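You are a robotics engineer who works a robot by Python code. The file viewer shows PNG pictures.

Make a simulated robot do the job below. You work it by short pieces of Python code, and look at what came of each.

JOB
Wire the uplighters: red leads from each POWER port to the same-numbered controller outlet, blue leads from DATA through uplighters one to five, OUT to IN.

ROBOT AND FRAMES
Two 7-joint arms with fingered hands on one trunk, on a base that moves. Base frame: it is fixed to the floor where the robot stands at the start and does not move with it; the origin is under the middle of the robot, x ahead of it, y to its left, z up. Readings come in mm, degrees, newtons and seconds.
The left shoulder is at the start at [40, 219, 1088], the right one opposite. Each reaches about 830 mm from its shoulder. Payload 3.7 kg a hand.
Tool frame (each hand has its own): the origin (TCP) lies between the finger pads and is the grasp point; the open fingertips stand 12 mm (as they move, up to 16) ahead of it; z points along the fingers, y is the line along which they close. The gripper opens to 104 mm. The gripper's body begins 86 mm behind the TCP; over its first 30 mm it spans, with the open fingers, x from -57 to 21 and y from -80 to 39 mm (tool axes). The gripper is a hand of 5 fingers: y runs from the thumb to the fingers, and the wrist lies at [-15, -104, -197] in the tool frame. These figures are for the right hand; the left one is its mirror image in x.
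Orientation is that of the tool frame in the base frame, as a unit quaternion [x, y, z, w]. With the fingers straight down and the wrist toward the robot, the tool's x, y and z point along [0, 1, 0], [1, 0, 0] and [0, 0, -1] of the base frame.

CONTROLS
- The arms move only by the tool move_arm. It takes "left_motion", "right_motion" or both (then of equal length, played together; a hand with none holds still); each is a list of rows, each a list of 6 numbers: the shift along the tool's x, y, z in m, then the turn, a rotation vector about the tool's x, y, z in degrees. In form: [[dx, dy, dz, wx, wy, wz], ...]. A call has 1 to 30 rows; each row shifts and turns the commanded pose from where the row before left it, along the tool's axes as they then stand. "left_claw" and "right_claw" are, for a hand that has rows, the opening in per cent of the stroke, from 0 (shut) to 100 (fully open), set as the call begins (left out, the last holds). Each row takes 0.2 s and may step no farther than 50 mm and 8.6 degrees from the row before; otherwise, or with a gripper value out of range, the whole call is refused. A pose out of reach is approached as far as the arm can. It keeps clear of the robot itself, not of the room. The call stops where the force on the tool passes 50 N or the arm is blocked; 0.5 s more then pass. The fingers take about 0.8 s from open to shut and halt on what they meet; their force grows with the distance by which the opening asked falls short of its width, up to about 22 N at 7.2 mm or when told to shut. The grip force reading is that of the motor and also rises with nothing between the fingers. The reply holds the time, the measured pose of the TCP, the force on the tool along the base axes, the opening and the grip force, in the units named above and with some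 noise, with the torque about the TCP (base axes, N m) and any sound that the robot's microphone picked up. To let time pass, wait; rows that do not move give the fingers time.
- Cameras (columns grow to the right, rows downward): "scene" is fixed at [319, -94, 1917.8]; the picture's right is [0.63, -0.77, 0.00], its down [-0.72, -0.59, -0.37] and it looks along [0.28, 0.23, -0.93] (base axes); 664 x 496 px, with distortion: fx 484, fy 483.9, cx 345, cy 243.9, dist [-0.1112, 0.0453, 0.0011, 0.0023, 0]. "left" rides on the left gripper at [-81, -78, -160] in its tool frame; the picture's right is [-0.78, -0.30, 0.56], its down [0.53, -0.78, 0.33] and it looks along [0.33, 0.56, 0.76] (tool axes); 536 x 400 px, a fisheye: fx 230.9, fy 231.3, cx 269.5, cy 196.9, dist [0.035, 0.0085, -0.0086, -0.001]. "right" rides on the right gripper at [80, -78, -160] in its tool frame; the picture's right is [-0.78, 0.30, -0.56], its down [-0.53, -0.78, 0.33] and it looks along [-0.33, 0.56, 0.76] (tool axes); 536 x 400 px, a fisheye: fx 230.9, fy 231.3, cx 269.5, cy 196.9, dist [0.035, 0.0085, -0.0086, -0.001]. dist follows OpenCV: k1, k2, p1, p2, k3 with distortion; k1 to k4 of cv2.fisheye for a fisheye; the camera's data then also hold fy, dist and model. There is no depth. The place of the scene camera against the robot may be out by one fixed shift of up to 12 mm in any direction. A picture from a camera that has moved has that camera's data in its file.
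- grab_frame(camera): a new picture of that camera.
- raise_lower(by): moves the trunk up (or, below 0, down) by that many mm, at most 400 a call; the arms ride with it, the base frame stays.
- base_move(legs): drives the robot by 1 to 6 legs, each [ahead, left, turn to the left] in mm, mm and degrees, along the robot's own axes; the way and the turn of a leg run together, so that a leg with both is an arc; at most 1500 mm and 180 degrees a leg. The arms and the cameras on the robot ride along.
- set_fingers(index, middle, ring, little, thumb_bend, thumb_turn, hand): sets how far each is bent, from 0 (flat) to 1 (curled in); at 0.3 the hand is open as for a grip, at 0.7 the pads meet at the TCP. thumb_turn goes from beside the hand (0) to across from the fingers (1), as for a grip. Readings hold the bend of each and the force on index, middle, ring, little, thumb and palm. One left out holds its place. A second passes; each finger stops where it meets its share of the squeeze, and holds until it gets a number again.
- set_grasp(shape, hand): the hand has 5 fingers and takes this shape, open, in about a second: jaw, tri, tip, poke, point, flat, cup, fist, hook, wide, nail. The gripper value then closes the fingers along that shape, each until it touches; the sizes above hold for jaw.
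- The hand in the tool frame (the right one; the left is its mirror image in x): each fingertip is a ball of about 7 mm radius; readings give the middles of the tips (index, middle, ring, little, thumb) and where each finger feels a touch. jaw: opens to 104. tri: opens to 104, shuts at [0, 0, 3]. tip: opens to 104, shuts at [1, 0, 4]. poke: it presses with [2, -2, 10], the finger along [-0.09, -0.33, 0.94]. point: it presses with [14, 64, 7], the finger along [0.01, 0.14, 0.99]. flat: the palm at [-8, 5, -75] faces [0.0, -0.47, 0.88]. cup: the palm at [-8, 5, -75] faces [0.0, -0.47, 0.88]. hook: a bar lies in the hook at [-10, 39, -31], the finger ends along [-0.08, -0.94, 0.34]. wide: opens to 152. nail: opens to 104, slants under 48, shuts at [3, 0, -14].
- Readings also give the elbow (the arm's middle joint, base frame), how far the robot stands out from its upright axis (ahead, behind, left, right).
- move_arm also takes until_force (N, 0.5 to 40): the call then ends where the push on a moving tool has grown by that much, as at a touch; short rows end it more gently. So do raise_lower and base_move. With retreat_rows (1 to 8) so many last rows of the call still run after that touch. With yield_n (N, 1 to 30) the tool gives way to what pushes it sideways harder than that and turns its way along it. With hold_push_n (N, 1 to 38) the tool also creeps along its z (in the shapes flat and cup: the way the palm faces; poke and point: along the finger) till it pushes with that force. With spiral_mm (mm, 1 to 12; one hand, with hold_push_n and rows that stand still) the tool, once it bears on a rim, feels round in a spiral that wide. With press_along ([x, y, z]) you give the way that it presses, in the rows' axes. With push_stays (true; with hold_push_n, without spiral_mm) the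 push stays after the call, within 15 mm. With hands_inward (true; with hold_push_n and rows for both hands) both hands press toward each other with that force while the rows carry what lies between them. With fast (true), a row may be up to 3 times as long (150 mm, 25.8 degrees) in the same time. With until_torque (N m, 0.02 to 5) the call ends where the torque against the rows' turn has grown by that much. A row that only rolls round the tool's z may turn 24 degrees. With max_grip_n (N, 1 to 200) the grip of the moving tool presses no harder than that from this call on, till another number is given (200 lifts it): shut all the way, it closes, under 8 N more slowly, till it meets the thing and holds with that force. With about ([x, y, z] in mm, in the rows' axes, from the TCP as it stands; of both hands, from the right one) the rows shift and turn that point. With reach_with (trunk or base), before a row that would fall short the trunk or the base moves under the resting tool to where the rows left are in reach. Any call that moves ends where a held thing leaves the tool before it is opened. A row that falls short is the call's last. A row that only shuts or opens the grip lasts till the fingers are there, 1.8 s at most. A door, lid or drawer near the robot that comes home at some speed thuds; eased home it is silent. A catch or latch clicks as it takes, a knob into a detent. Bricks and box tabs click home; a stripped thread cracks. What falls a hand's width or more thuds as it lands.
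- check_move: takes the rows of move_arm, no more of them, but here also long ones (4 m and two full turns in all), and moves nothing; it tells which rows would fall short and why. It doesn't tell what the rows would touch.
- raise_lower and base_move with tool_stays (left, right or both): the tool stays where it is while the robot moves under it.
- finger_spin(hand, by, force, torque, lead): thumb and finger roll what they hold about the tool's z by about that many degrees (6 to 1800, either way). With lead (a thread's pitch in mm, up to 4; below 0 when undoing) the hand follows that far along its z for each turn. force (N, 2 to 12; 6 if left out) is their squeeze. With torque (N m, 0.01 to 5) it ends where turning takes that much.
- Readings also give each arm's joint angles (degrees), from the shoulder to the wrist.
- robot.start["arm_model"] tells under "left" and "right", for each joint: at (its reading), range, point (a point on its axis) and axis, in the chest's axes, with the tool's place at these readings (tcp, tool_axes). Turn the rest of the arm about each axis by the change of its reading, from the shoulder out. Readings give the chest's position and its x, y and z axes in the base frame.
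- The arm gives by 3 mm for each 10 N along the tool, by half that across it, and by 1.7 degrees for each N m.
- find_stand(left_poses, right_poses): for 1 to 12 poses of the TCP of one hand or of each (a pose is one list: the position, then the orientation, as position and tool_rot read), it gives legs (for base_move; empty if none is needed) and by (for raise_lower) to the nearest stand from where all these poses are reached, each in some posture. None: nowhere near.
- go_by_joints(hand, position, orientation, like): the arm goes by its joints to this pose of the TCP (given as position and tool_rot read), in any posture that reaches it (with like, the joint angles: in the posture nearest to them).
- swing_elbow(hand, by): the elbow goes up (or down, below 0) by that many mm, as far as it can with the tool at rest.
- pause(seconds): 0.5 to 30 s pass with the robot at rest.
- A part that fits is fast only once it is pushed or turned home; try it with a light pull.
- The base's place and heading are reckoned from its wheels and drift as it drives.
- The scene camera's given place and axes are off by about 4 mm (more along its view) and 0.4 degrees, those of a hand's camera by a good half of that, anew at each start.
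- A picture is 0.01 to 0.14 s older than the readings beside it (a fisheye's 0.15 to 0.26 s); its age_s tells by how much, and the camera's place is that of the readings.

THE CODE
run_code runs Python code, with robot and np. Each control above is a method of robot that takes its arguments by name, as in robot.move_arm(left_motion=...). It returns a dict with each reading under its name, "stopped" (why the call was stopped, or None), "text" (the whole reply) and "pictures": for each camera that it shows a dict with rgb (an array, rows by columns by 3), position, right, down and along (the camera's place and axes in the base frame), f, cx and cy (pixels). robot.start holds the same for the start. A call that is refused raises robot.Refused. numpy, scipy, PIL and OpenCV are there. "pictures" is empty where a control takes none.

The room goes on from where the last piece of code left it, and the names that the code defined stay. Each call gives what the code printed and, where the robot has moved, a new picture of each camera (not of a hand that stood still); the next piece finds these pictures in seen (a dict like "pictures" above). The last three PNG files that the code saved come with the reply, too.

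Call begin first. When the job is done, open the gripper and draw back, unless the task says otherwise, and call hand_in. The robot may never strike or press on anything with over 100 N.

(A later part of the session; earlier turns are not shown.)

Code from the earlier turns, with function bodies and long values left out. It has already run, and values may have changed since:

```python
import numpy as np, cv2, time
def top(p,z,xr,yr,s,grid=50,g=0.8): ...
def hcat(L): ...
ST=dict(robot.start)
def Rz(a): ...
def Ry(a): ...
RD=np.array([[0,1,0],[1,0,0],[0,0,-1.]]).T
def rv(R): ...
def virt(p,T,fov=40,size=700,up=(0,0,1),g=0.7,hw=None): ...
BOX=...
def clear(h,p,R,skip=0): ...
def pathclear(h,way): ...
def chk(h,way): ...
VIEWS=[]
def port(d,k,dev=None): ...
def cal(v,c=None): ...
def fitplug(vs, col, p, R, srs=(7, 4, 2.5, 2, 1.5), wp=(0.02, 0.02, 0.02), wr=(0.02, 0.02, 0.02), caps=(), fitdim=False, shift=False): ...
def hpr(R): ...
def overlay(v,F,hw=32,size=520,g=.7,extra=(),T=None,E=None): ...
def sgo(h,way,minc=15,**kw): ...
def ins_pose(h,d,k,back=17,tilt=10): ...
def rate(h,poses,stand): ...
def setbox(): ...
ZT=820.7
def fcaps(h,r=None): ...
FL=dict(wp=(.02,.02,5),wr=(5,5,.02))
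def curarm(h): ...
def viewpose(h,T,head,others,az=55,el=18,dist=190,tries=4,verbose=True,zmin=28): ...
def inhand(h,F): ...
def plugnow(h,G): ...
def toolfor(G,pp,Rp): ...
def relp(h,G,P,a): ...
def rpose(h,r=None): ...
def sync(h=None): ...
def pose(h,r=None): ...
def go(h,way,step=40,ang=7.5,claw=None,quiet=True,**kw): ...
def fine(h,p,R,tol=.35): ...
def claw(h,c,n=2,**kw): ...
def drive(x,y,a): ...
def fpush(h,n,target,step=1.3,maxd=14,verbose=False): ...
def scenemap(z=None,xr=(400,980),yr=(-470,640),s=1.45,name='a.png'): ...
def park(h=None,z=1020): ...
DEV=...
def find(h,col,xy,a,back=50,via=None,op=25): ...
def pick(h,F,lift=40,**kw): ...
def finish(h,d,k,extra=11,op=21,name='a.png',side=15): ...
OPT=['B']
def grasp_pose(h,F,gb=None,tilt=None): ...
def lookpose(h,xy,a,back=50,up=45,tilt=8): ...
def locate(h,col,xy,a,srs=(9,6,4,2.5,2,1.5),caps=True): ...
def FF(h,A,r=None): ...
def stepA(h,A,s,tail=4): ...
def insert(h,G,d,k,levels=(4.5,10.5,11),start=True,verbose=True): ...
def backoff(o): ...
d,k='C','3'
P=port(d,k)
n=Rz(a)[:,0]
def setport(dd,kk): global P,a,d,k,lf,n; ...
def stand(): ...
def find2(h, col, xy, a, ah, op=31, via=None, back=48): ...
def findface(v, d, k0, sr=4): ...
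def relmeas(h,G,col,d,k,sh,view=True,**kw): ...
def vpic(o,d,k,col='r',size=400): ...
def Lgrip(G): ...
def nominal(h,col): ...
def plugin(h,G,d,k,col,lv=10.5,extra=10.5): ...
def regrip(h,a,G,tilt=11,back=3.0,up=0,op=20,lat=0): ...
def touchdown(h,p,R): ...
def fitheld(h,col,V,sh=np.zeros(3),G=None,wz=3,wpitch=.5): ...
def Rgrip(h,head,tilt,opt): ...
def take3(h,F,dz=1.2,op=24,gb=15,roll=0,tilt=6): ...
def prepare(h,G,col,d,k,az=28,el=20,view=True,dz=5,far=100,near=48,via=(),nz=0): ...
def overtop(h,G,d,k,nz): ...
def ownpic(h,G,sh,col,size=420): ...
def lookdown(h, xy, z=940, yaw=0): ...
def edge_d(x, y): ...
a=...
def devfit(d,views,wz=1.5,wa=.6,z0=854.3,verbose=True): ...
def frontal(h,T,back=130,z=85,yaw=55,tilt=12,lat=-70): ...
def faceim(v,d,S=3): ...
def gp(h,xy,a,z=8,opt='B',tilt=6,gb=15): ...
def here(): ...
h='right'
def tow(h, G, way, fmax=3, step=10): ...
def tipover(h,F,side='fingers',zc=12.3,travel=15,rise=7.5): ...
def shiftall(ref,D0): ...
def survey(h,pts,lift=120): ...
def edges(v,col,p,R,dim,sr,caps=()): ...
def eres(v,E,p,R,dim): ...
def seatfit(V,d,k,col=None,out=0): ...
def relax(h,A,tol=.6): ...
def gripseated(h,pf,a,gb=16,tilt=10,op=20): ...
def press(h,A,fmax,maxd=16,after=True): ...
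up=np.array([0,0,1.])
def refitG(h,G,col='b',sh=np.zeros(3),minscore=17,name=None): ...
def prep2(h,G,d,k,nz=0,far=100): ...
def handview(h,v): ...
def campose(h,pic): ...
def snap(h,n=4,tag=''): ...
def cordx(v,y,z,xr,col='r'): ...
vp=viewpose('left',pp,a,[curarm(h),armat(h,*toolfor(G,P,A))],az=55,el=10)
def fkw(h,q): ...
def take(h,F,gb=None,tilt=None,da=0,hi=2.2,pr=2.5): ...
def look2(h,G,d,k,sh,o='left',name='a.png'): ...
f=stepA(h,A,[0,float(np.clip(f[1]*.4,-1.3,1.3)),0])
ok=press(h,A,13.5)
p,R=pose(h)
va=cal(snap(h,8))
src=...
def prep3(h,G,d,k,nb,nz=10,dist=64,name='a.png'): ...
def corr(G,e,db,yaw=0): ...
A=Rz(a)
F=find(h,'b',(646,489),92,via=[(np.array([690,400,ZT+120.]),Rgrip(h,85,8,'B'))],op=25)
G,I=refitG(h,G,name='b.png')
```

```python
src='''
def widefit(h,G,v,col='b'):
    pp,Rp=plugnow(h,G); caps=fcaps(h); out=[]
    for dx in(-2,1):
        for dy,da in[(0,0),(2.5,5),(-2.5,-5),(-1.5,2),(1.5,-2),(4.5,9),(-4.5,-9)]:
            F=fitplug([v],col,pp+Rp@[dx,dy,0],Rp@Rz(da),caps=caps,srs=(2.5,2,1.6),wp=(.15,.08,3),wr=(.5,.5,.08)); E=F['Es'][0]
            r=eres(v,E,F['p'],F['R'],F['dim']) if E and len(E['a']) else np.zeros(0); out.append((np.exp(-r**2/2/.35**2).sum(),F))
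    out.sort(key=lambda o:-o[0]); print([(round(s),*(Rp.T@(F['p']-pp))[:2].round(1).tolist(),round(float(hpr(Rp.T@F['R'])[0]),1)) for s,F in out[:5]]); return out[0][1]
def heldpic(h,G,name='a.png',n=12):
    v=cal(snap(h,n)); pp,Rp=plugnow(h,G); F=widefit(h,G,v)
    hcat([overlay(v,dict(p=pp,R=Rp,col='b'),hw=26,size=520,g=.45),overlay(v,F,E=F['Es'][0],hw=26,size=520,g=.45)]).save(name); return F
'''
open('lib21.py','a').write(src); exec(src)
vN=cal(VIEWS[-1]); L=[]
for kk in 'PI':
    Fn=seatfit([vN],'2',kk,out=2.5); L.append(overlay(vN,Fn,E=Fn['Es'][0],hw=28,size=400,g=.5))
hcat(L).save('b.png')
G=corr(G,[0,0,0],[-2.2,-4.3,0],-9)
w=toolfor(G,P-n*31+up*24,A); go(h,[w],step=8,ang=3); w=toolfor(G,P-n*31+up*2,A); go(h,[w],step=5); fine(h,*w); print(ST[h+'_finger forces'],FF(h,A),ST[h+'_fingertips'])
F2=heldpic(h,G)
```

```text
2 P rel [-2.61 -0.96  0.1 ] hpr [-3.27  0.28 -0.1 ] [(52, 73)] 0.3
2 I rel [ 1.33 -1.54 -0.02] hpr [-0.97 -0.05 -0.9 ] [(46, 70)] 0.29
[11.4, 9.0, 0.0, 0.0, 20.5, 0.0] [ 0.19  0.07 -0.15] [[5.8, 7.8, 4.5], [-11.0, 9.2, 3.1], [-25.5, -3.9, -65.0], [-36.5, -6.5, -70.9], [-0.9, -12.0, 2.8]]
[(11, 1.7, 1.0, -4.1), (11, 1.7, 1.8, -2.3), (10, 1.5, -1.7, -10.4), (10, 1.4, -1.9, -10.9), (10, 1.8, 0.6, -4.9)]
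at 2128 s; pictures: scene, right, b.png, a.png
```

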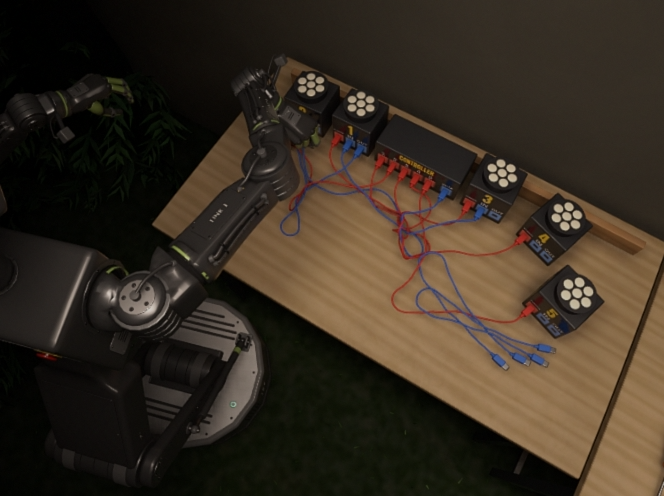

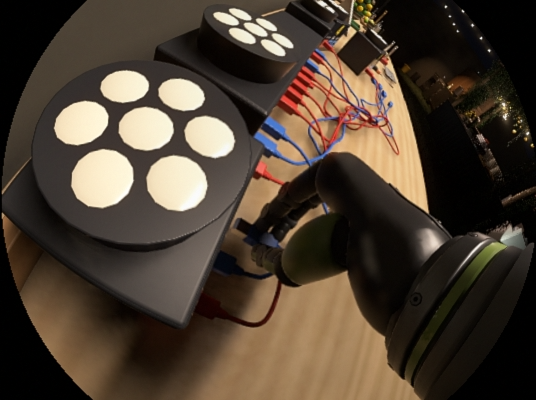

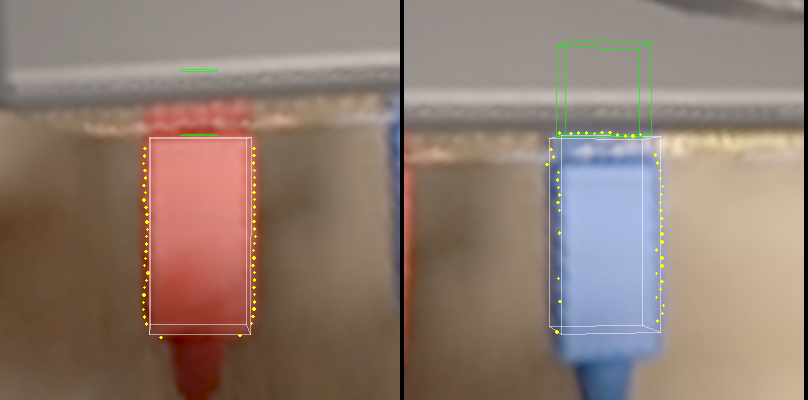

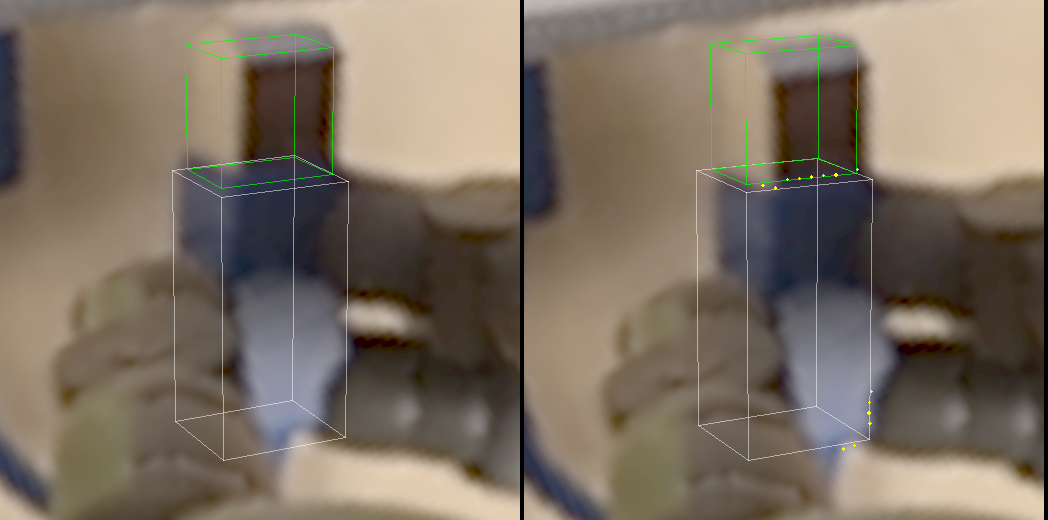

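```python
G=corr(G,[-2.5,-1.2,0],[1,-.7,0],0)
ok=insert(h,G,d,k,levels=(4.5,7))
print(relp(h,G,P,a))
```

```text
-13.2:(-0.1 0.3 -0.0) -11.9:(0.1 -0.0 0.2) -10.6:(-1.7 -0.5 0.4) -9.3:(-4.4 0.4 -0.0) -8.5:(-7.8 -0.1 0.9) RELAX -11.5:(-7.7 0.3 0.6) -14.5:(-2.8 -1.3 -1.1) -15.8:(-1.9 -2.6 -1.5) -16.6:(-0.0 -2.2 -1.9) -16.6,-1.6,-1.4:(1.3 -0.5 0.2) 
 -15.3:(0.1 -0.1 0.5) -14.0:(-5.2 -0.4 -0.1) -13.2:(-10.6 -2.1 0.2)
snap [] [15.7, 20.4, 0.1, 0.0, 24.8, 0.0] T [-0.04  0.08 -0.09]
[-14.46  -2.35  -1.82]
at 2149 s; pictures: scene, right
```

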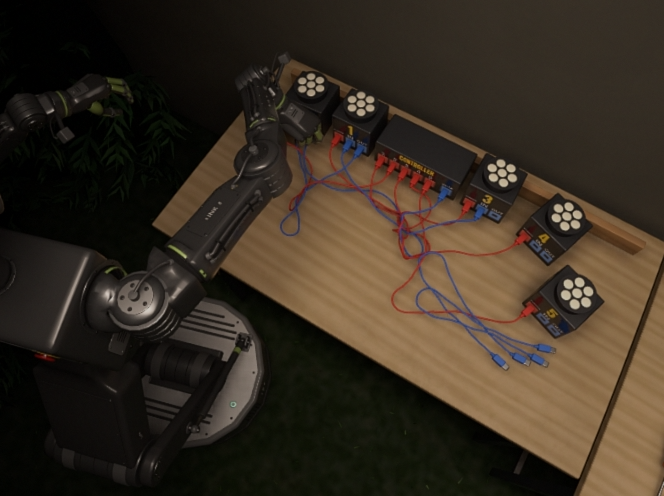

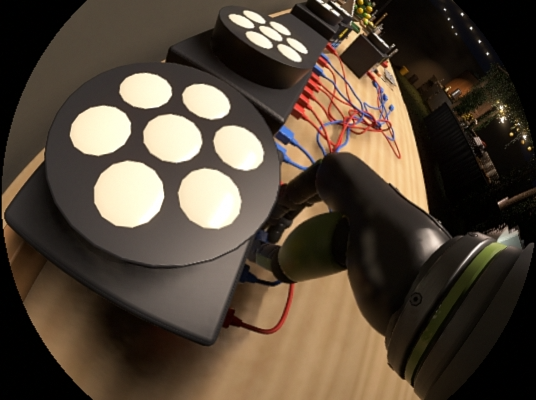

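```python
r,dd,f=fpush(h,n,-1.2,verbose=True); print(FF(h,A),relp(h,G,P,a),ST[h+'_finger forces'],ST[h+'_touch'],ST[h+'_fingertips'])
vp=viewpose('left',P-n*15,a,[curarm(h)],az=22,el=12); print(chk('left',[(vp[0]+[-60,60,50],vp[1]),vp])[:200],pathclear('left',[(vp[0]+[-60,60,50],vp[1]),vp]))
v=cal(snap(h,10)); pp,Rp=plugnow(h,G); overlay(v,dict(p=pp,R=Rp,col='b'),hw=34,size=520,g=.45).save('a.png')
```

```text
[(-11.0), (2.6, (-4.4)), (4.0, (-2.5)), (4.6, (1.7))]
[ 2.81 -1.43  0.35] [-18.61  -2.59  -2.04] [15.1, 10.4, 0.0, 0.1, 22.7, 0.0] [[11.5, 5.7, 6.3], [-9.2, 0.6, 7.1], None, None, [7.3, -8.6, 3.3]] [[10.7, 9.9, 5.8], [-10.8, 5.1, 1.9], [-25.5, -3.9, -65.0], [-36.5, -6.5, -70.9], [6.6, -13.9, 4.1]]
view [757.22 629.93 880.36] {'J': 12, 'D': 207, 'az': 22, 'el': 15, 'uv': array([429.,  68.]), 'ec': 38, 'sc': 38, 'ws': 555, 'x': array([  1.,  41., -27.])}
every row is in reach
left fingertips at the last pose, as now bent (base frame): [[777.0, 624.0, 888.0], [772.0, 640.0, 894.0], [713.0, 628.0, 923.0], [706.0, 636.0, 929.0], [744.0, 632.0, 866.0]] (np.float64(37.5), 'table', 2)
at 2154 s; pictures: scene, a.png
```

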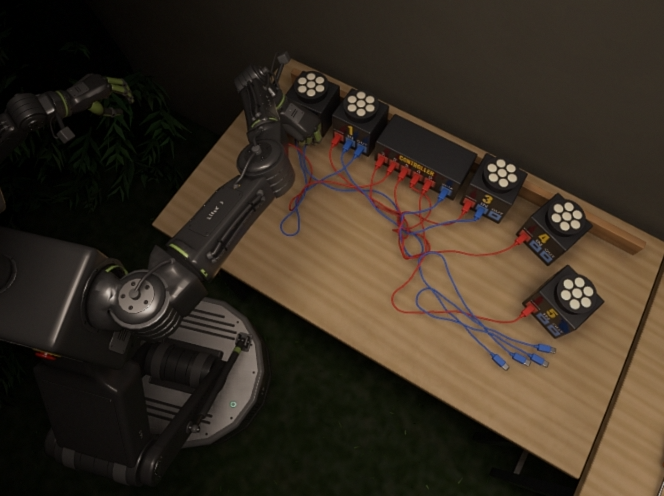

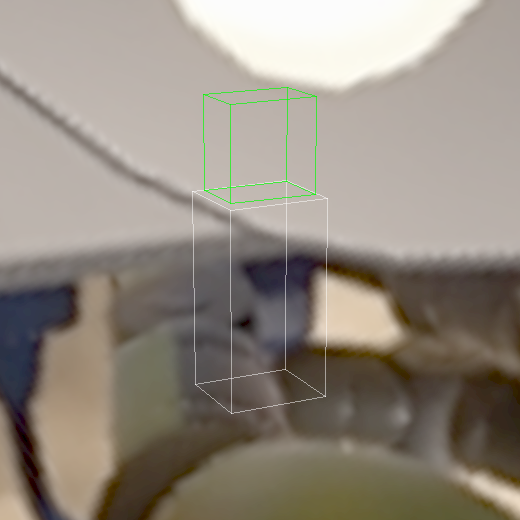

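```python
f=stepA(h,A,[1.0,-.5,0]); print(f)
r=claw(h,20,4); print('open',r[h+'_finger forces'],A.T@r[h+'_mean force'])
p,R=pose(h); go(h,[(p+[0,0,32],R)],step=4)
w=(P-n*78-A[:,1]*15+[0,0,38],Rgrip(h,a,12,'B')); sgo(h,[w],minc=0); v1=cal(snap(h,10))
overlay(v1,dict(p=P,R=Rz(a),col='b'),size=700,hw=60,g=.6,T=P+A@[-15,17,0]).save('a.png')
Fr=seatfit([v1],'2','P',out=2); Fb=seatfit([v1],'2','O',out=6)
```

```text
[ 0.96 -0.68  0.73]
open [0.0, 0.0, 0.0, 0.0, 0.2, 0.0] [ 0.03 -0.38  0.07]
2 P rel [-0.55 -3.23  0.03] hpr [-2.47  0.04 -0.05] [(42, 68)] 0.17
2 O rel [-8.57 -3.22  0.18] hpr [ 1.33  0.76 -0.35] [(55, 62)] 0.08
at 2159 s; pictures: scene, right, a.png
```

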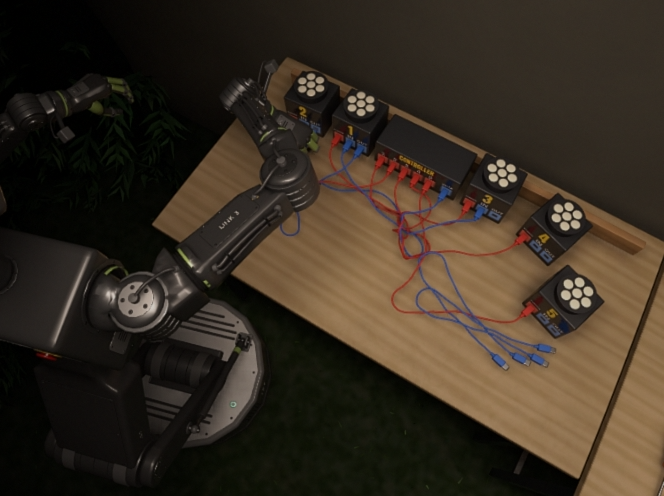

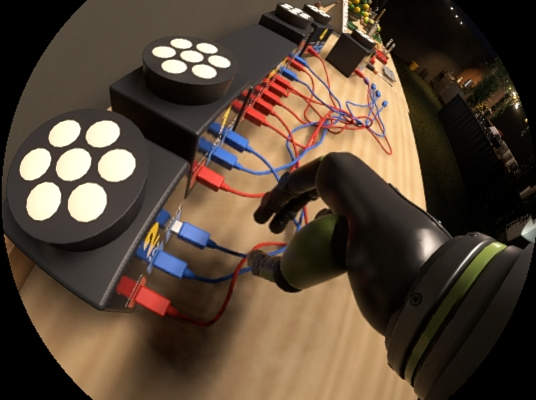

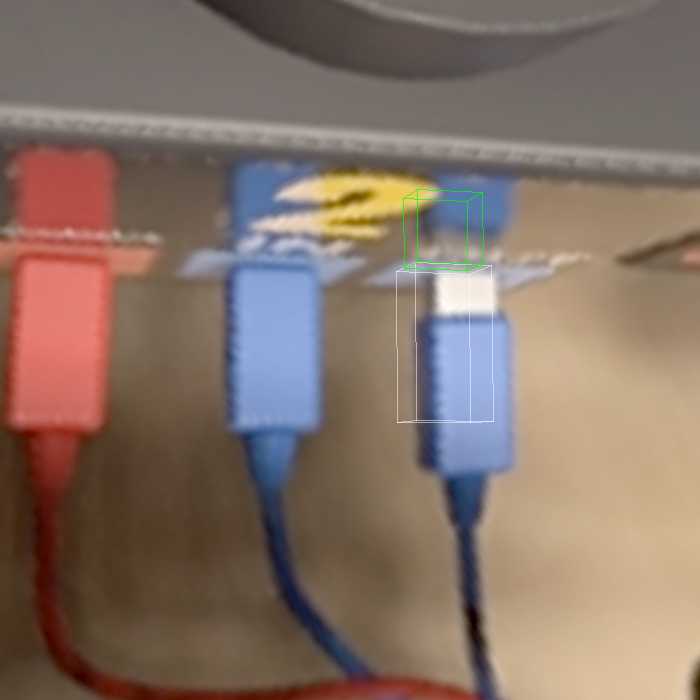

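```python
G=gripseated(h,P+A@[-8.6,-2.9,0],a,gb=14,tilt=11)
f=FF(h,A); print(f,ST[h+'_fingertips'])
if np.abs(f[1:]).max()>1.2: print(stepA(h,A,np.r_[0,np.clip(f[1:]*.4,-1.2,1.2)]))
ok=press(h,A,7.5)
```

```text
down [ 0.  -0.3  0. ] [0.0, 0.0, 0.1, 0.1, 0.1, 0.0] None
grip [9.4, 9.9, 0.0, 0.0, 20.1, 0.0] [[8.1, 5.8, 3.7], [-9.6, 7.2, 2.4], None, None, [-0.1, -8.8, 2.6]] [0.25 0.15 0.07]
[ 0.84  0.89 -0.14] [[7.5, 10.0, 4.2], [-8.5, 11.5, 4.0], [-25.1, -5.5, -64.9], [-37.1, -4.6, -70.5], [0.0, -14.3, 2.3]]
2.0:(-2.6 0.5 0.1) 3.7:(-5.2 -0.0 1.1) 4.5:(-6.4 -0.2 0.9) 5.2:(-7.3 -0.7 1.0) 5.9:(-8.4 -0.9 1.4)
snap [] [10.3, 11.5, 0.1, 0.1, 21.9, 0.0] T [-0.04  0.02 -0.01]
at 2174 s; pictures: scene, right
```

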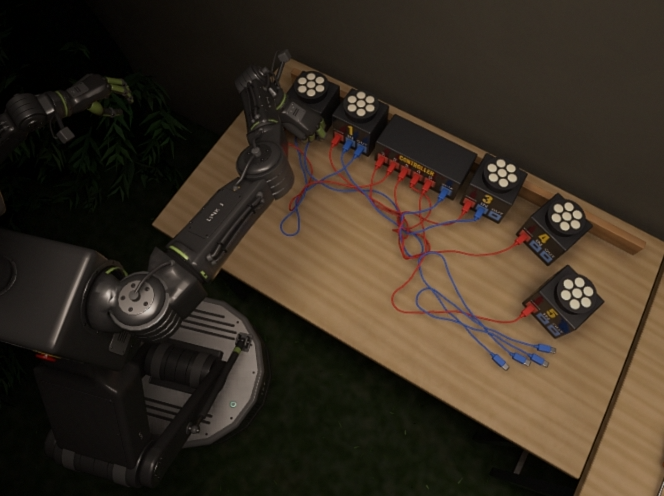

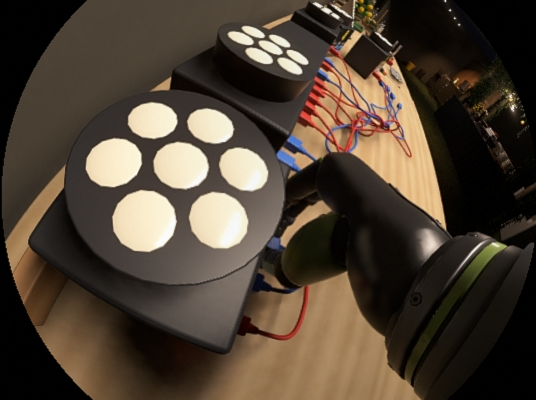

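```python
ok=press(h,A,13,maxd=9)
print(relp(h,G,P,a))
```

```text
!! heard: snap
1.5:(-9.4 0.2 1.3) 2.8:(-11.9 0.1 1.3) 3.5:(-9.1 -0.4 1.6) 4.8:(-10.1 0.2 1.1)
snap [(2179.5, 'snap')] [12.7, 10.8, 0.0, 0.0, 21.9, 0.0] T [-0.02  0.08 -0.01]
[-0.27 -3.39  0.82]
at 2180 s; pictures: scene, right
```

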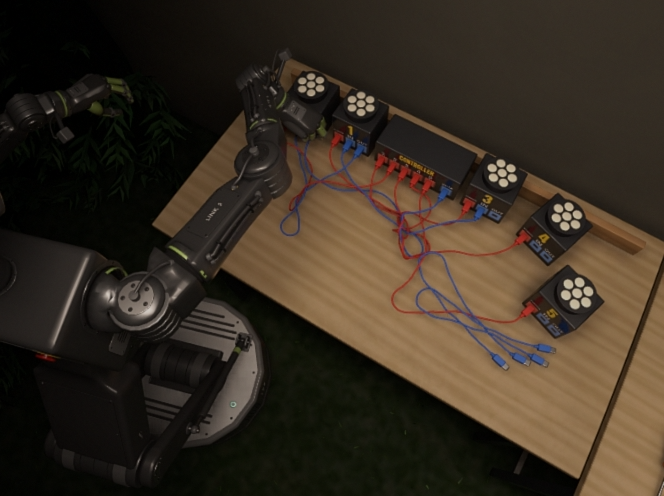

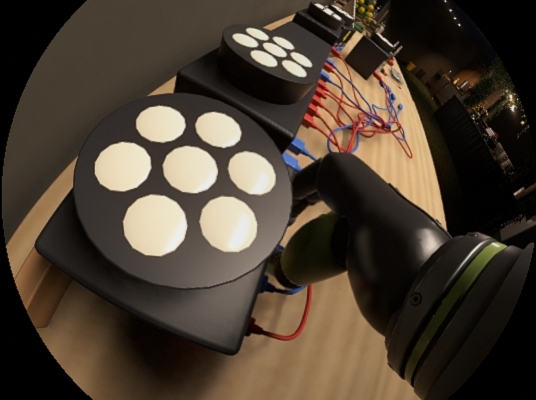

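```python
v=finish(h,d,k,extra=12.5,op=20)
virt(v,P+A@[-15,34,0],hw=62,size=760,up=n).save('a.png')
```

```text
[(-10.4), (1.0, (-11.4)), (1.5, (-11.3)), (2.0, (-11.8)), (2.5, (-12.0))]
open [0.3, 0.1, 0.1, 0.0, 0.7, 0.0] [-0.52 -0.28  0.73]
at 2192 s; pictures: scene, right, a.png
```

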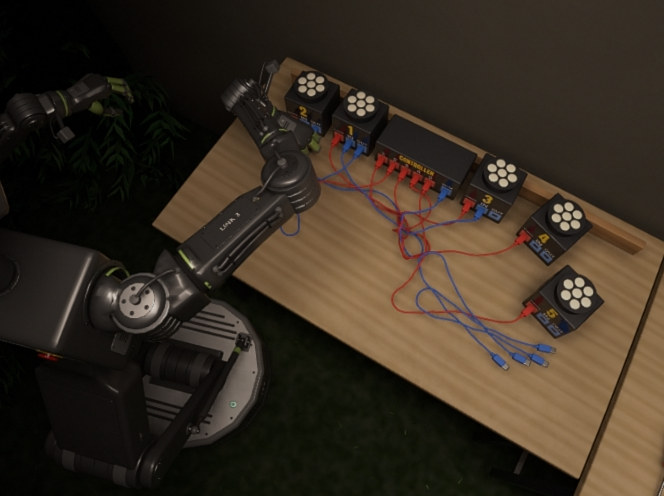

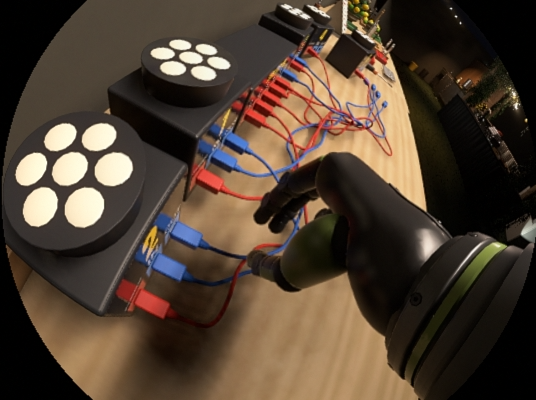

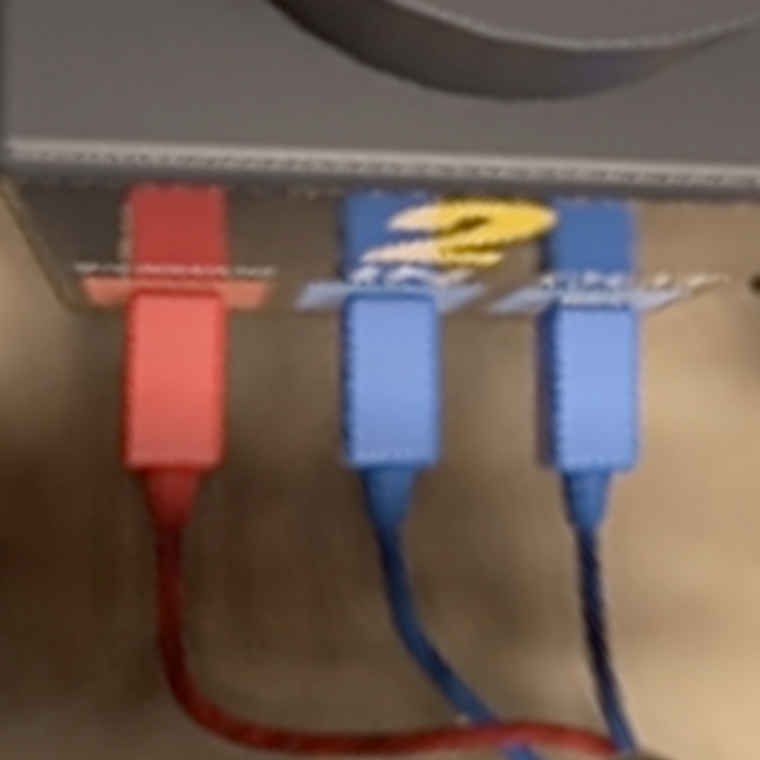

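```python
Fb=seatfit([v],'2','O',out=1); Fr=seatfit([v],'2','P',out=0)
G=gripseated(h,np.r_[Fb['p'][:2],P[2]]+A[:,1]*.3,a+1,gb=17,tilt=12)
A1=Rz(a+1); f=FF(h,A1); print(f)
press(h,A1,13,maxd=9)
v=finish(h,d,k,extra=0,op=20)
virt(v,P+A@[-15,34,0],hw=62,size=760,up=n).save('a.png')
```

```text
2 O rel [-2.05 -1.22  0.18] hpr [-0.64  0.73  0.62] [(45, 63)] 0.09
2 P rel [ 4.06 -1.29 -0.06] hpr [-0.83 -0.31 -0.03] [(35, 68)] 0.29
down [ 0.5 -0.1 -0.2] [0.0, 0.0, 0.0, 0.1, 2.5, 0.0] None
grip [9.8, 9.7, 0.0, 0.1, 20.2, 0.0] [[8.7, 8.0, 3.7], [-9.3, 7.6, 3.7], None, None, [-0.3, -6.7, 3.0]] [ 0.24 -0.08  0.44]
[ 1.23  0.59 -0.17]
2.0:(-1.8 -0.6 0.9) 4.0:(-6.1 -0.6 0.6) 6.0:(-8.2 -1.4 1.0) 7.7:(-12.6 -1.8 1.0) 8.4:(-13.1 -2.3 1.3)
snap [] [13.5, 11.8, 0.0, 0.0, 22.1, 0.1] T [-0.03  0.07 -0.08]
open [0.0, 0.0, 0.0, 0.0, 3.2, 0.0] [-0.52 -1.71  0.71]
at 2216 s; pictures: scene, a.png
```

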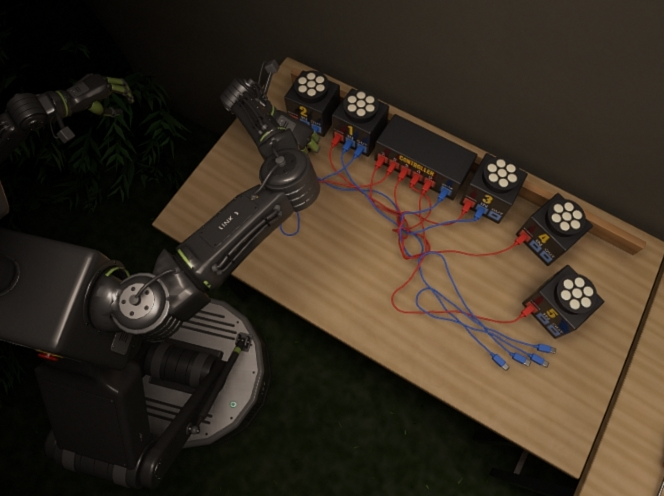

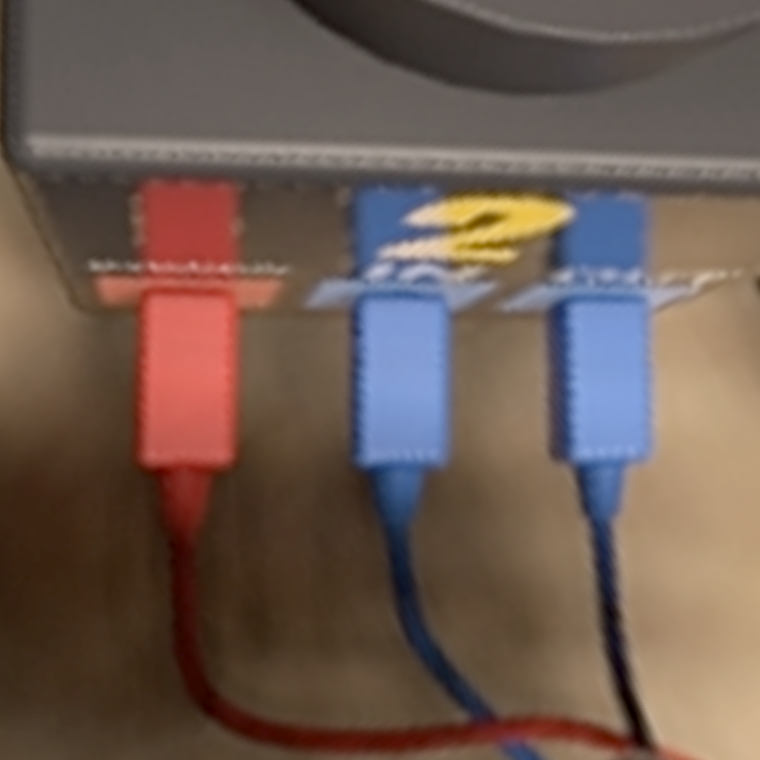

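```python
p,R=pose(h); sgo(h,[(p+[0,0,60]-n*30,R),(np.array([690,440,ZT+180.]),Rgrip(h,60,10,'B'))]); park('right')
PL=[((745,-321),-65),((710,-324),-82),((685,-291),-83),((646,-257),-95)]
PS=[('3','O'),('4','I'),('4','O'),('5','I')]
for s in[(275,260,-3),(275,260,-25),(285,190,0),(285,190,-20),(285,190,15),(298,100,0),(298,100,-20),(310,20,0),(310,20,15)]:
    print(s,round(edge_d(*s[:2])),'ins',rate(h,[ins_pose(h,*p) for p in PS],(*s,1150)),'B',rate(h,[gp(h,*q) for q in PL],(*s,1150)),'A',rate(h,[gp(h,*q,opt='A') for q in PL],(*s,1150)),
      'B@',rate(h,[gp(h,(780,-130),aa) for aa in(-30,-45,-60)],(*s,1150)),'A@',rate(h,[gp(h,(780,-130),aa,opt='A') for aa in(-60,-45,-30)],(*s,1150)))
scenemap(xr=(520,980),yr=(-450,300),s=1.7)
```

```text
(275, 260, -3) 136 ins [31, 24, 24, 27] B [13, 7, 2, -99] A [46, 63, 52, 35] B@ [12, 5, 2] A@ [53, 57, 47]
(275, 260, -25) 136 ins [-99, -99, -99, 32] B [-99, -99, -99, -99] A [6, 41, 57, 51] B@ [16, -99, -99] A@ [50, 39, 24]
(285, 190, 0) 136 ins [27, 24, 26, 22] B [4, -99, -99, -99] A [59, 46, 36, 21] B@ [2, -99, -99] A@ [41, 47, 54]
(285, 190, -20) 136 ins [3, -99, -99, 27] B [-99, -99, 2, -99] A [49, 61, 50, 33] B@ [10, 6, -99] A@ [60, 60, 51]
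(285, 190, 15) 136 ins [24, 22, 24, 17] B [2, -99, -99, -99] A [35, 30, 30, 16] B@ [-99, -99, -99] A@ [31, 37, 41]
(298, 100, 0) 136 ins [21, 18, 19, 10] B [-99, -99, -99, -99] A [41, 29, 20, 8] B@ [-99, -99, -99] A@ [31, 37, 43]
(298, 100, -20) 136 ins [-99, -99, -99, 19] B [5, -99, -99, -99] A [58, 44, 34, 21] B@ [6, 3, 0] A@ [50, 55, 54]
(310, 20, 0) 136 ins [16, 12, 15, 2] B [-99, -99, -99, -99] A [29, 17, 10, -99] B@ [-99, -99, -99] A@ [28, 31, 37]
(310, 20, 15) 136 ins [15, 8, 8, -99] B [-99, -99, -99, -99] A [21, 10, 3, -99] B@ [-99, -99, -99] A@ [16, 20, 25]
at 2221 s; pictures: scene, right, a.png
```

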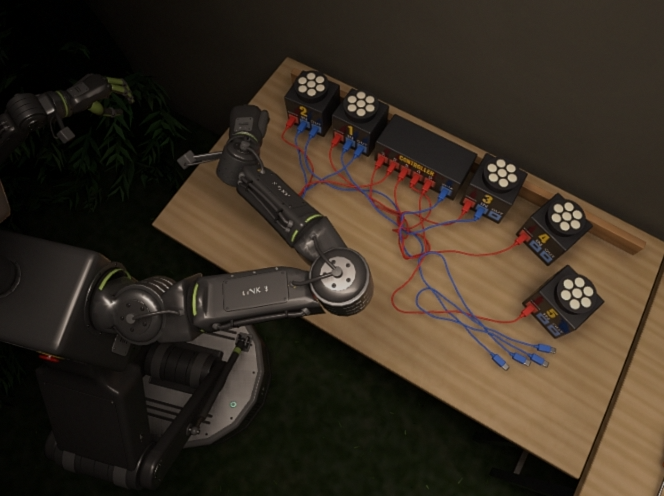

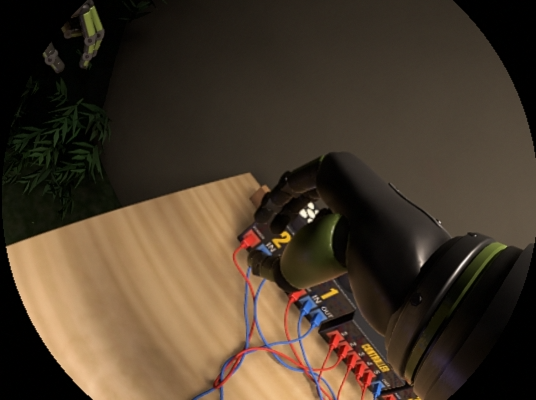

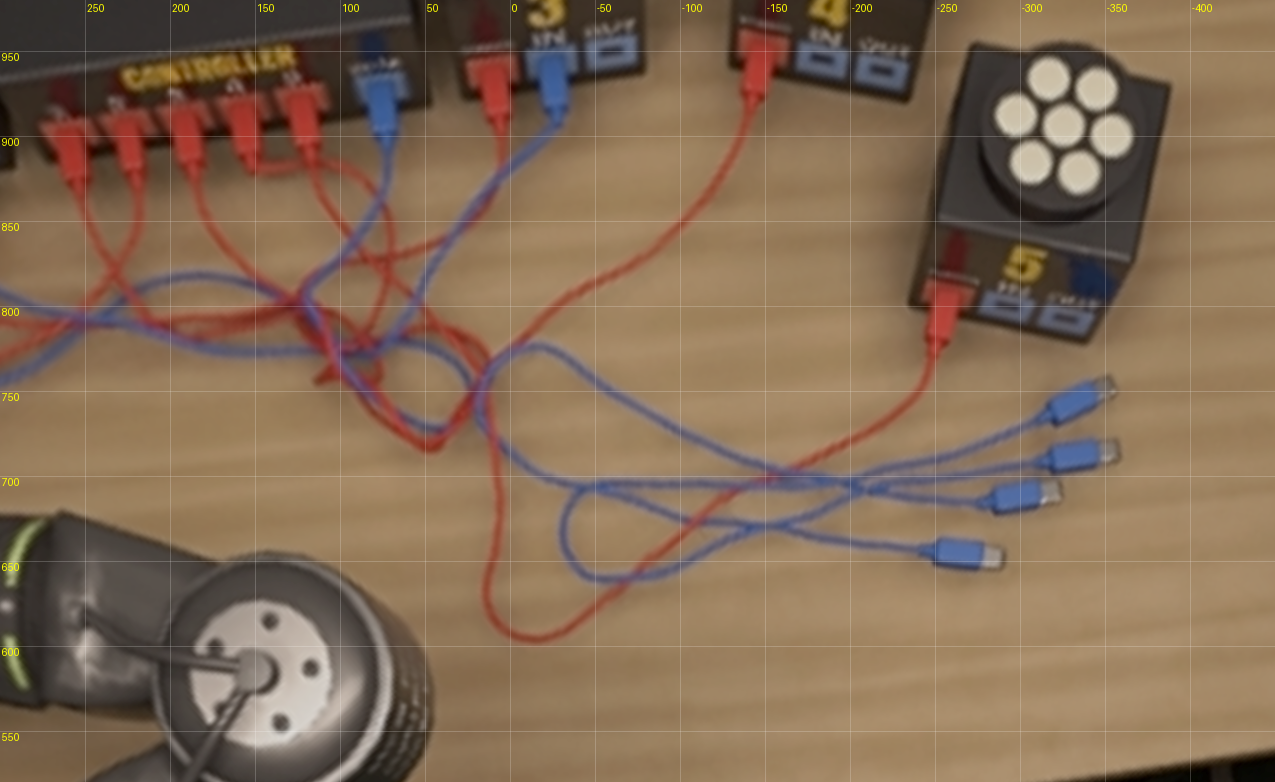

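```python
park('left'); print(pose('left')[0],pose('right')[0],np.round(ST['left_joint angles']),np.round(ST['right_joint angles']),ST['left_elbow'],ST['right_elbow'])
drive(125,290,-3); drive(272,260,-3); print(stand(),pose('left')[0],pose('right')[0])
h='right'
survey(h,[('3','O'),('4','I'),('5','I')])
```

```text
[ 446.41  887.14 1020.23] [ 652.5   475.84 1020.34] [ 37.  60. -25. 131.  47. -71.  37.] [ 117.   73. -118.  131.   44.  -46.   65.] [35.7, 967.4, 1040.0] [482.7, 64.1, 1205.6]
base [126.6, 286.2, -2.5] None
base [274.0, 259.5, -2.3] None
(274.0, 259.5, -2.3, 1162.4) [ 765.2  467.1 1020.4] [ 745.7    7.3 1019.7]
skip 4 clearance (np.float64(-11.0), '5', 4)
skip 5 clearance (np.float64(-1.5), '5', 3)
skip 5 clearance (np.float64(5.3), '5', 3)
3 1 [923.52 -15.04 854.3    8.71] rms 0.0 [-0.  0.]
4 1 [ 923.04 -164.99  854.3   -11.28] rms 0.0 [ 0. -0.]
5 not seen
drift [ 3.98 -3.24] {'3': [7.7, -6.0, 0.0, 0.0], '4': [4.3, -3.7, -0.0, 0.0], '5': [0.0, 0.0, 0.0, 0.0]}
at 2235 s; pictures: scene, right, left
```

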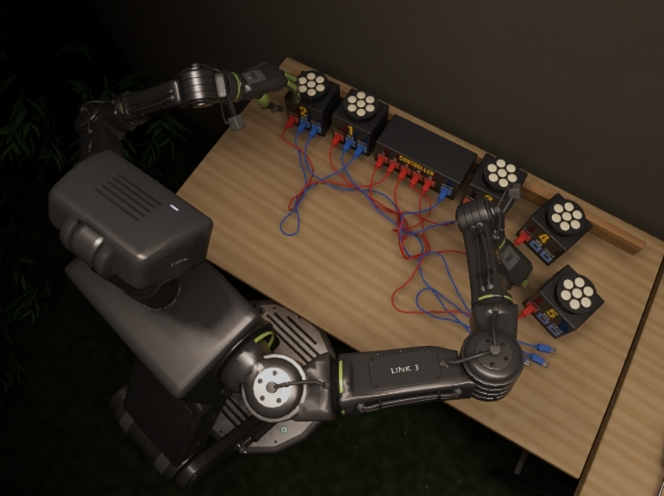

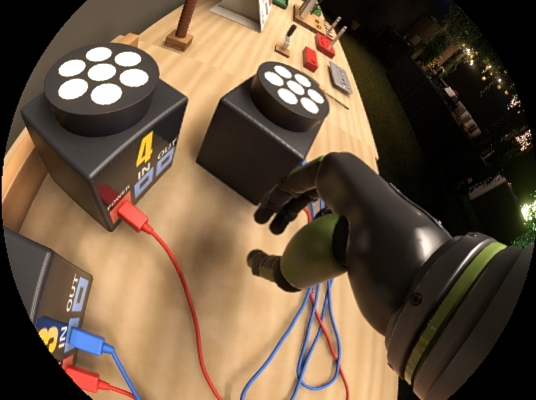

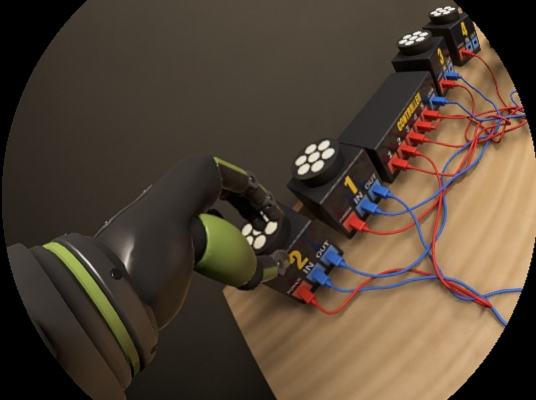

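```python
DEV['5'][:2]+=[4.3,-3.7]
for d_ in 'C12': DEV[d_][:2]+=[.5,-.7]
setbox()
for w in [(np.array([760,-110,ZT+95.]),Rz(-45)@Ry(-15)@RD),(np.array([700,-190,ZT+100.]),Rz(-50)@Ry(-10)@RD),(np.array([650,-290,ZT+85.]),Rz(-50)@Ry(-12)@RD),(np.array([660,-250,ZT+80.]),Rgrip(h,0,8,'B'))]:
    try: sgo(h,[w]); snap(h,8)
    except Exception as ex: print('skip',str(ex)[:100])
for d_ in '345': devfit(d_,here())
for pk in PS: print(pk,clear(h,*ins_pose(h,*pk),skip=3),clear(h,*ins_pose(h,*pk,back=50),skip=3))
vs=[cal(x) for x in VIEWS[-4:]]; print([x['position'].round() for x in vs])
top(vs[2],ZT+6,(600,830),(-380,-80),4,g=.7).save('a.png')
hcat([faceim(vs[0],'3'),faceim(vs[0],'4'),faceim(vs[2],'5')]).save('b.png')
```

```text
3 4 [923.99  -7.   854.41   8.71] rms 0.67 [-0.7  1.3  0.3 -0.9  0.1  0.3 -0.1 -0.6]
4 9 [ 926.75 -160.28  854.06  -10.38] rms 0.43 [-0.2  0.8  0.2 -0.6  0.2 -0.6 -0.   0.3  0.1  0.3  0.1 -0.2  0.1 -0.2 -0.9 -0.3 -0.8 -0.3]
5 5 [ 788.15 -267.41  854.33  -11.04] rms 0.57 [ 0.6  0.3  0.5  0.2  0.5  0.2 -1.   0.1 -1.1  0.1]
('3', 'O') (np.float64(7.8), '3', 7) (np.float64(39.3), '3', 3)
('4', 'I') (np.float64(2.2), '4', 3) (np.float64(28.1), '5', 4)
('4', 'O') (np.float64(-5.5), '5', 4) (np.float64(-5.9), '5', 4)
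('5', 'I') (np.float64(2.2), '5', 3) (np.float64(35.2), '5', 3)
[array([ 733.,   29., 1048.]), array([ 694.,  -61., 1062.]), array([ 641., -156., 1044.]), array([ 717., -167., 1065.])]
at 2241 s; pictures: scene, right, a.png, b.png
```

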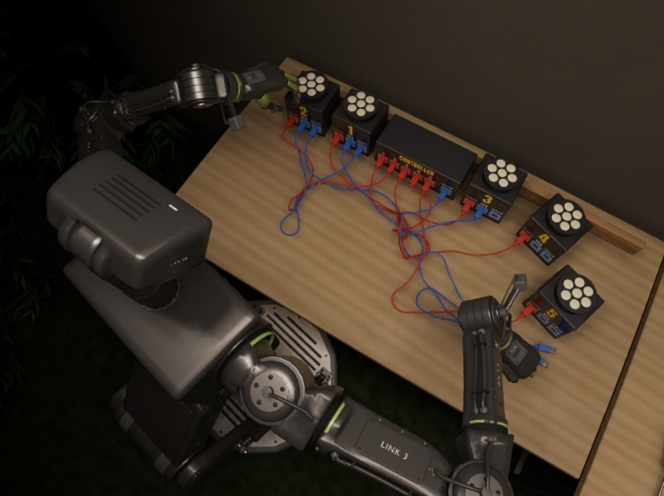

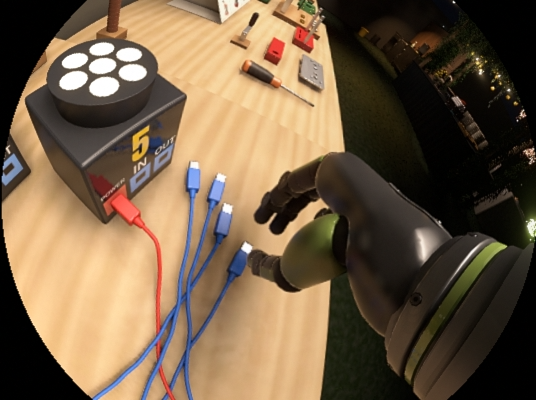

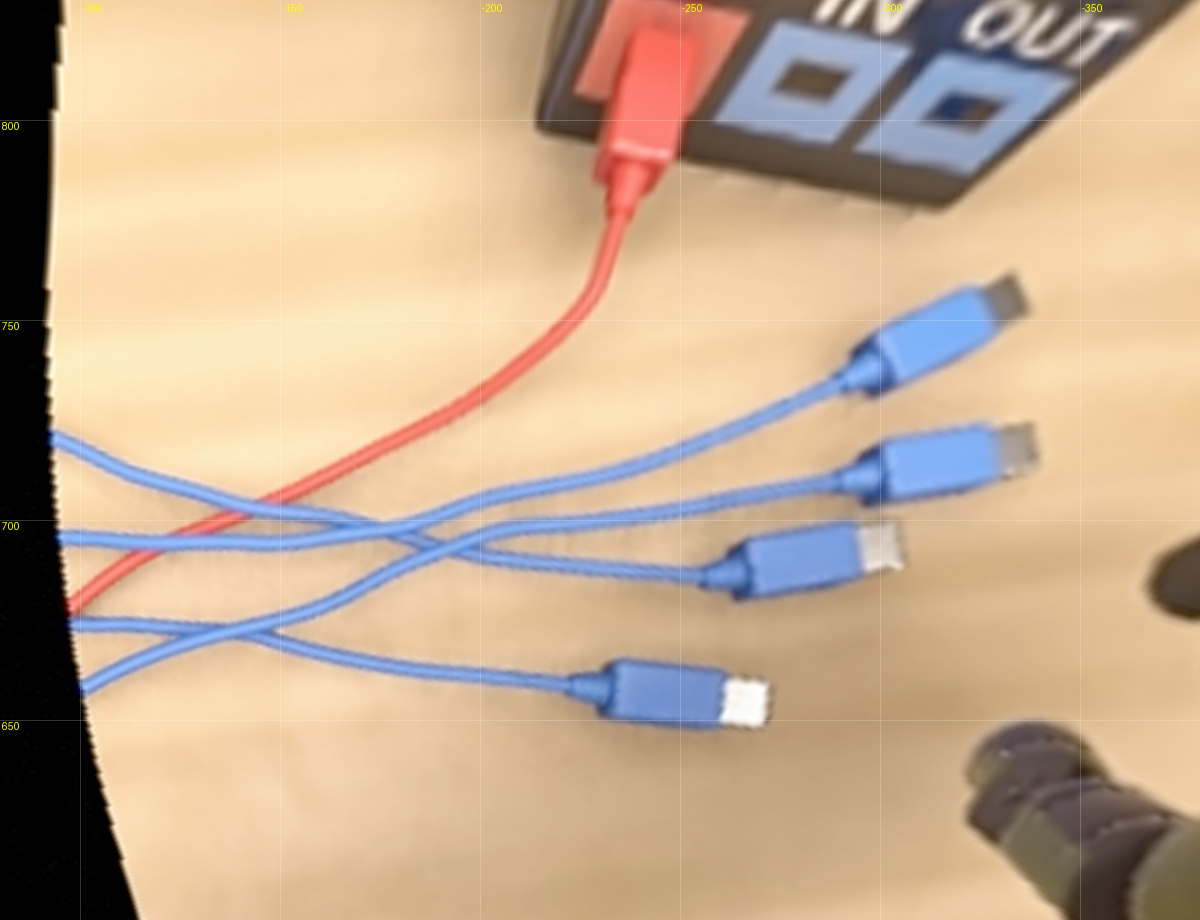

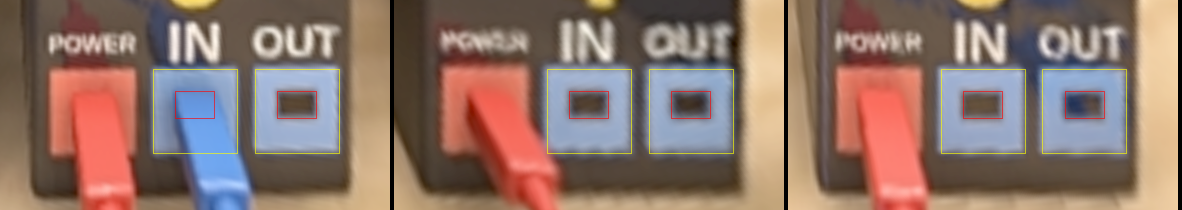

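```python
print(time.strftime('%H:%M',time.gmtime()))
for d_ in '12345': BOX[d_][3:5]=[105,108]
src='''
def lookA(h,xy,a,op=23,hz=24,gb=14,via=()):
    OPT[0]='A'; claw(h,op,1); w=lookpose(h,xy,a); sgo(h,list(via)+[(w[0]+[0,0,40],w[1]),w],minc=3); Fa=locate(h,'b',xy,a,srs=(5,4,2.5,2,1.5))
    p,R=grasp_pose(h,Fa,gb=gb); sgo(h,[(p+[0,0,hz],R)],minc=2); fine(h,p+[0,0,hz],R); F=locate(h,'b',Fa['p'],hpr(Fa['R'])[0],srs=(4,2.5,2,1.5))
    hcat([overlay(x['v'],x,E=x['Es'][0],size=380,hw=45,g=.6) for x in (Fa,F)]).save('b.png')
    F['ok']=np.linalg.norm(F['p']-Fa['p'])<3.5 and Fa['n'][0][0]>28; F['p']=.6*F['p']+.4*Fa['p']; F['R']=Fa['R']; return F
def slide(h,F,way,gb=14,hi=4.,off=0.,cl=10,op=24):
    a=hpr(F['R'])[0]; p,R=grasp_pose(h,F,gb=gb); up=np.array([0,0,1.]); p=p-R[:,1]*off*[1,1,0]
    go(h,[(p+up*14,R)],step=8); r=go(h,[(p+up*hi,R)],step=1,until_force=1.3); z=pose(h)[0][2]-p[2]; print('z',z.round(1),r[h+'_finger forces'])
    assert z<hi+1.6,'stopped high'
    r=claw(h,cl,4); print('pinch',r[h+'_finger forces']); G=inhand(h,dict(p=F['p']-R[:,1]*off*[1,1,0],R=Rz(a)))
    sgo(h,[toolfor(G,np.array([q[0],q[1],F['p'][2]+.4]),Rz(q[2])) for q in way],minc=-3,step=3,ang=2.5); print('end',ST[h+'_finger forces'])
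    claw(h,op,3); p,R=pose(h); go(h,[(p+up*32,R)],step=8)
'''
open('lib22.py','w').write(src); exec(src)
R=Rgrip(h,-95,0,'A')
F=lookA(h,(655,-260),-95,via=[(np.array([640,-240,ZT+120.]),Rgrip(h,30,4,'B')),(np.array([640,-250,ZT+110.]),Rgrip(h,60,2,'B'))]); print(F['ok'])
assert F['ok']
slide(h,F,[(625,-256,-108),(590,-243,-120)],hi=2.5)
F=lookA(h,(694,-295),-83); print(F['ok'])
```

```text
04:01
plug [ 653.51 -258.14  826.86] -96.1 [(56, 64)] 0.17
plug [ 651.85 -263.81  826.85] -95.9 [(16, 60)] 0.1
False
Traceback (most recent call last):
  File "code231", line 20, in <module>
    assert F['ok']
           ~^^^^^^
AssertionError
at 2245 s; pictures: scene, right, b.png
```

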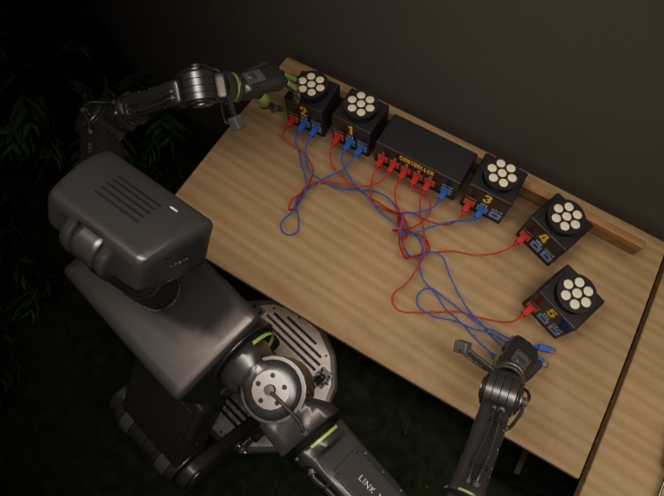

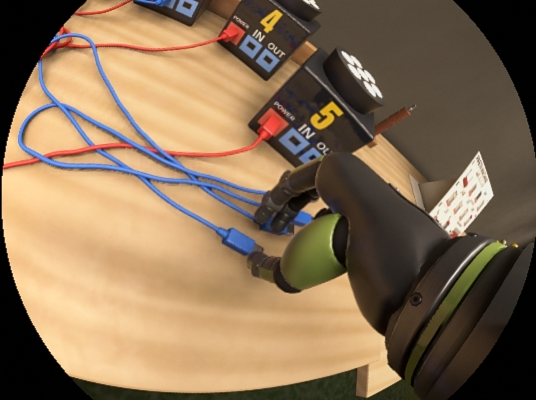

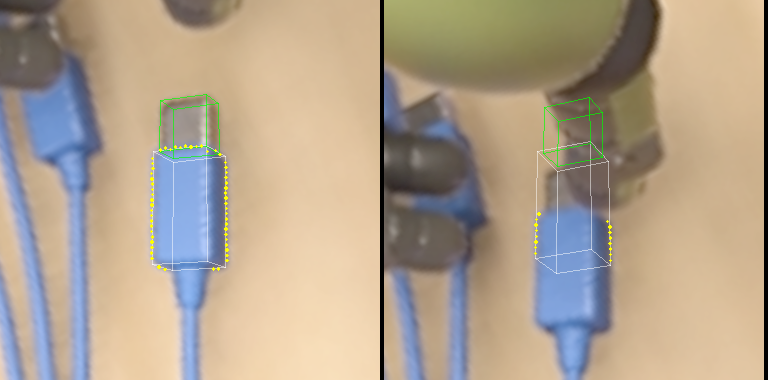

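```python
print(pose(h)[0],rpose(h)[0],rv(pose(h)[1].T@rpose(h)[1]))
v=cal(snap(h,6)); print(v['position'])
Fx=fitplug([v],'b',[653,-255,ZT+6.15],Rz(-96),srs=(5,4,2.5,2,1.5),**FL); print(Fx['p'],Fx['n'])
hcat([top(x,ZT+6,(620,760),(-340,-190),3.6,g=.7,grid=20) for x in (cal(VIEWS[-3]),v)]).save('a.png')
```

```text
[ 655.22 -244.31  856.59] [ 655.  -244.4  856.4] [ 0.07 -0.28 -0.14]
[ 581.32 -156.1  1011.17]
[ 653.51 -248.17  826.84] [(55, 64)]
at 2245 s; pictures: a.png
```

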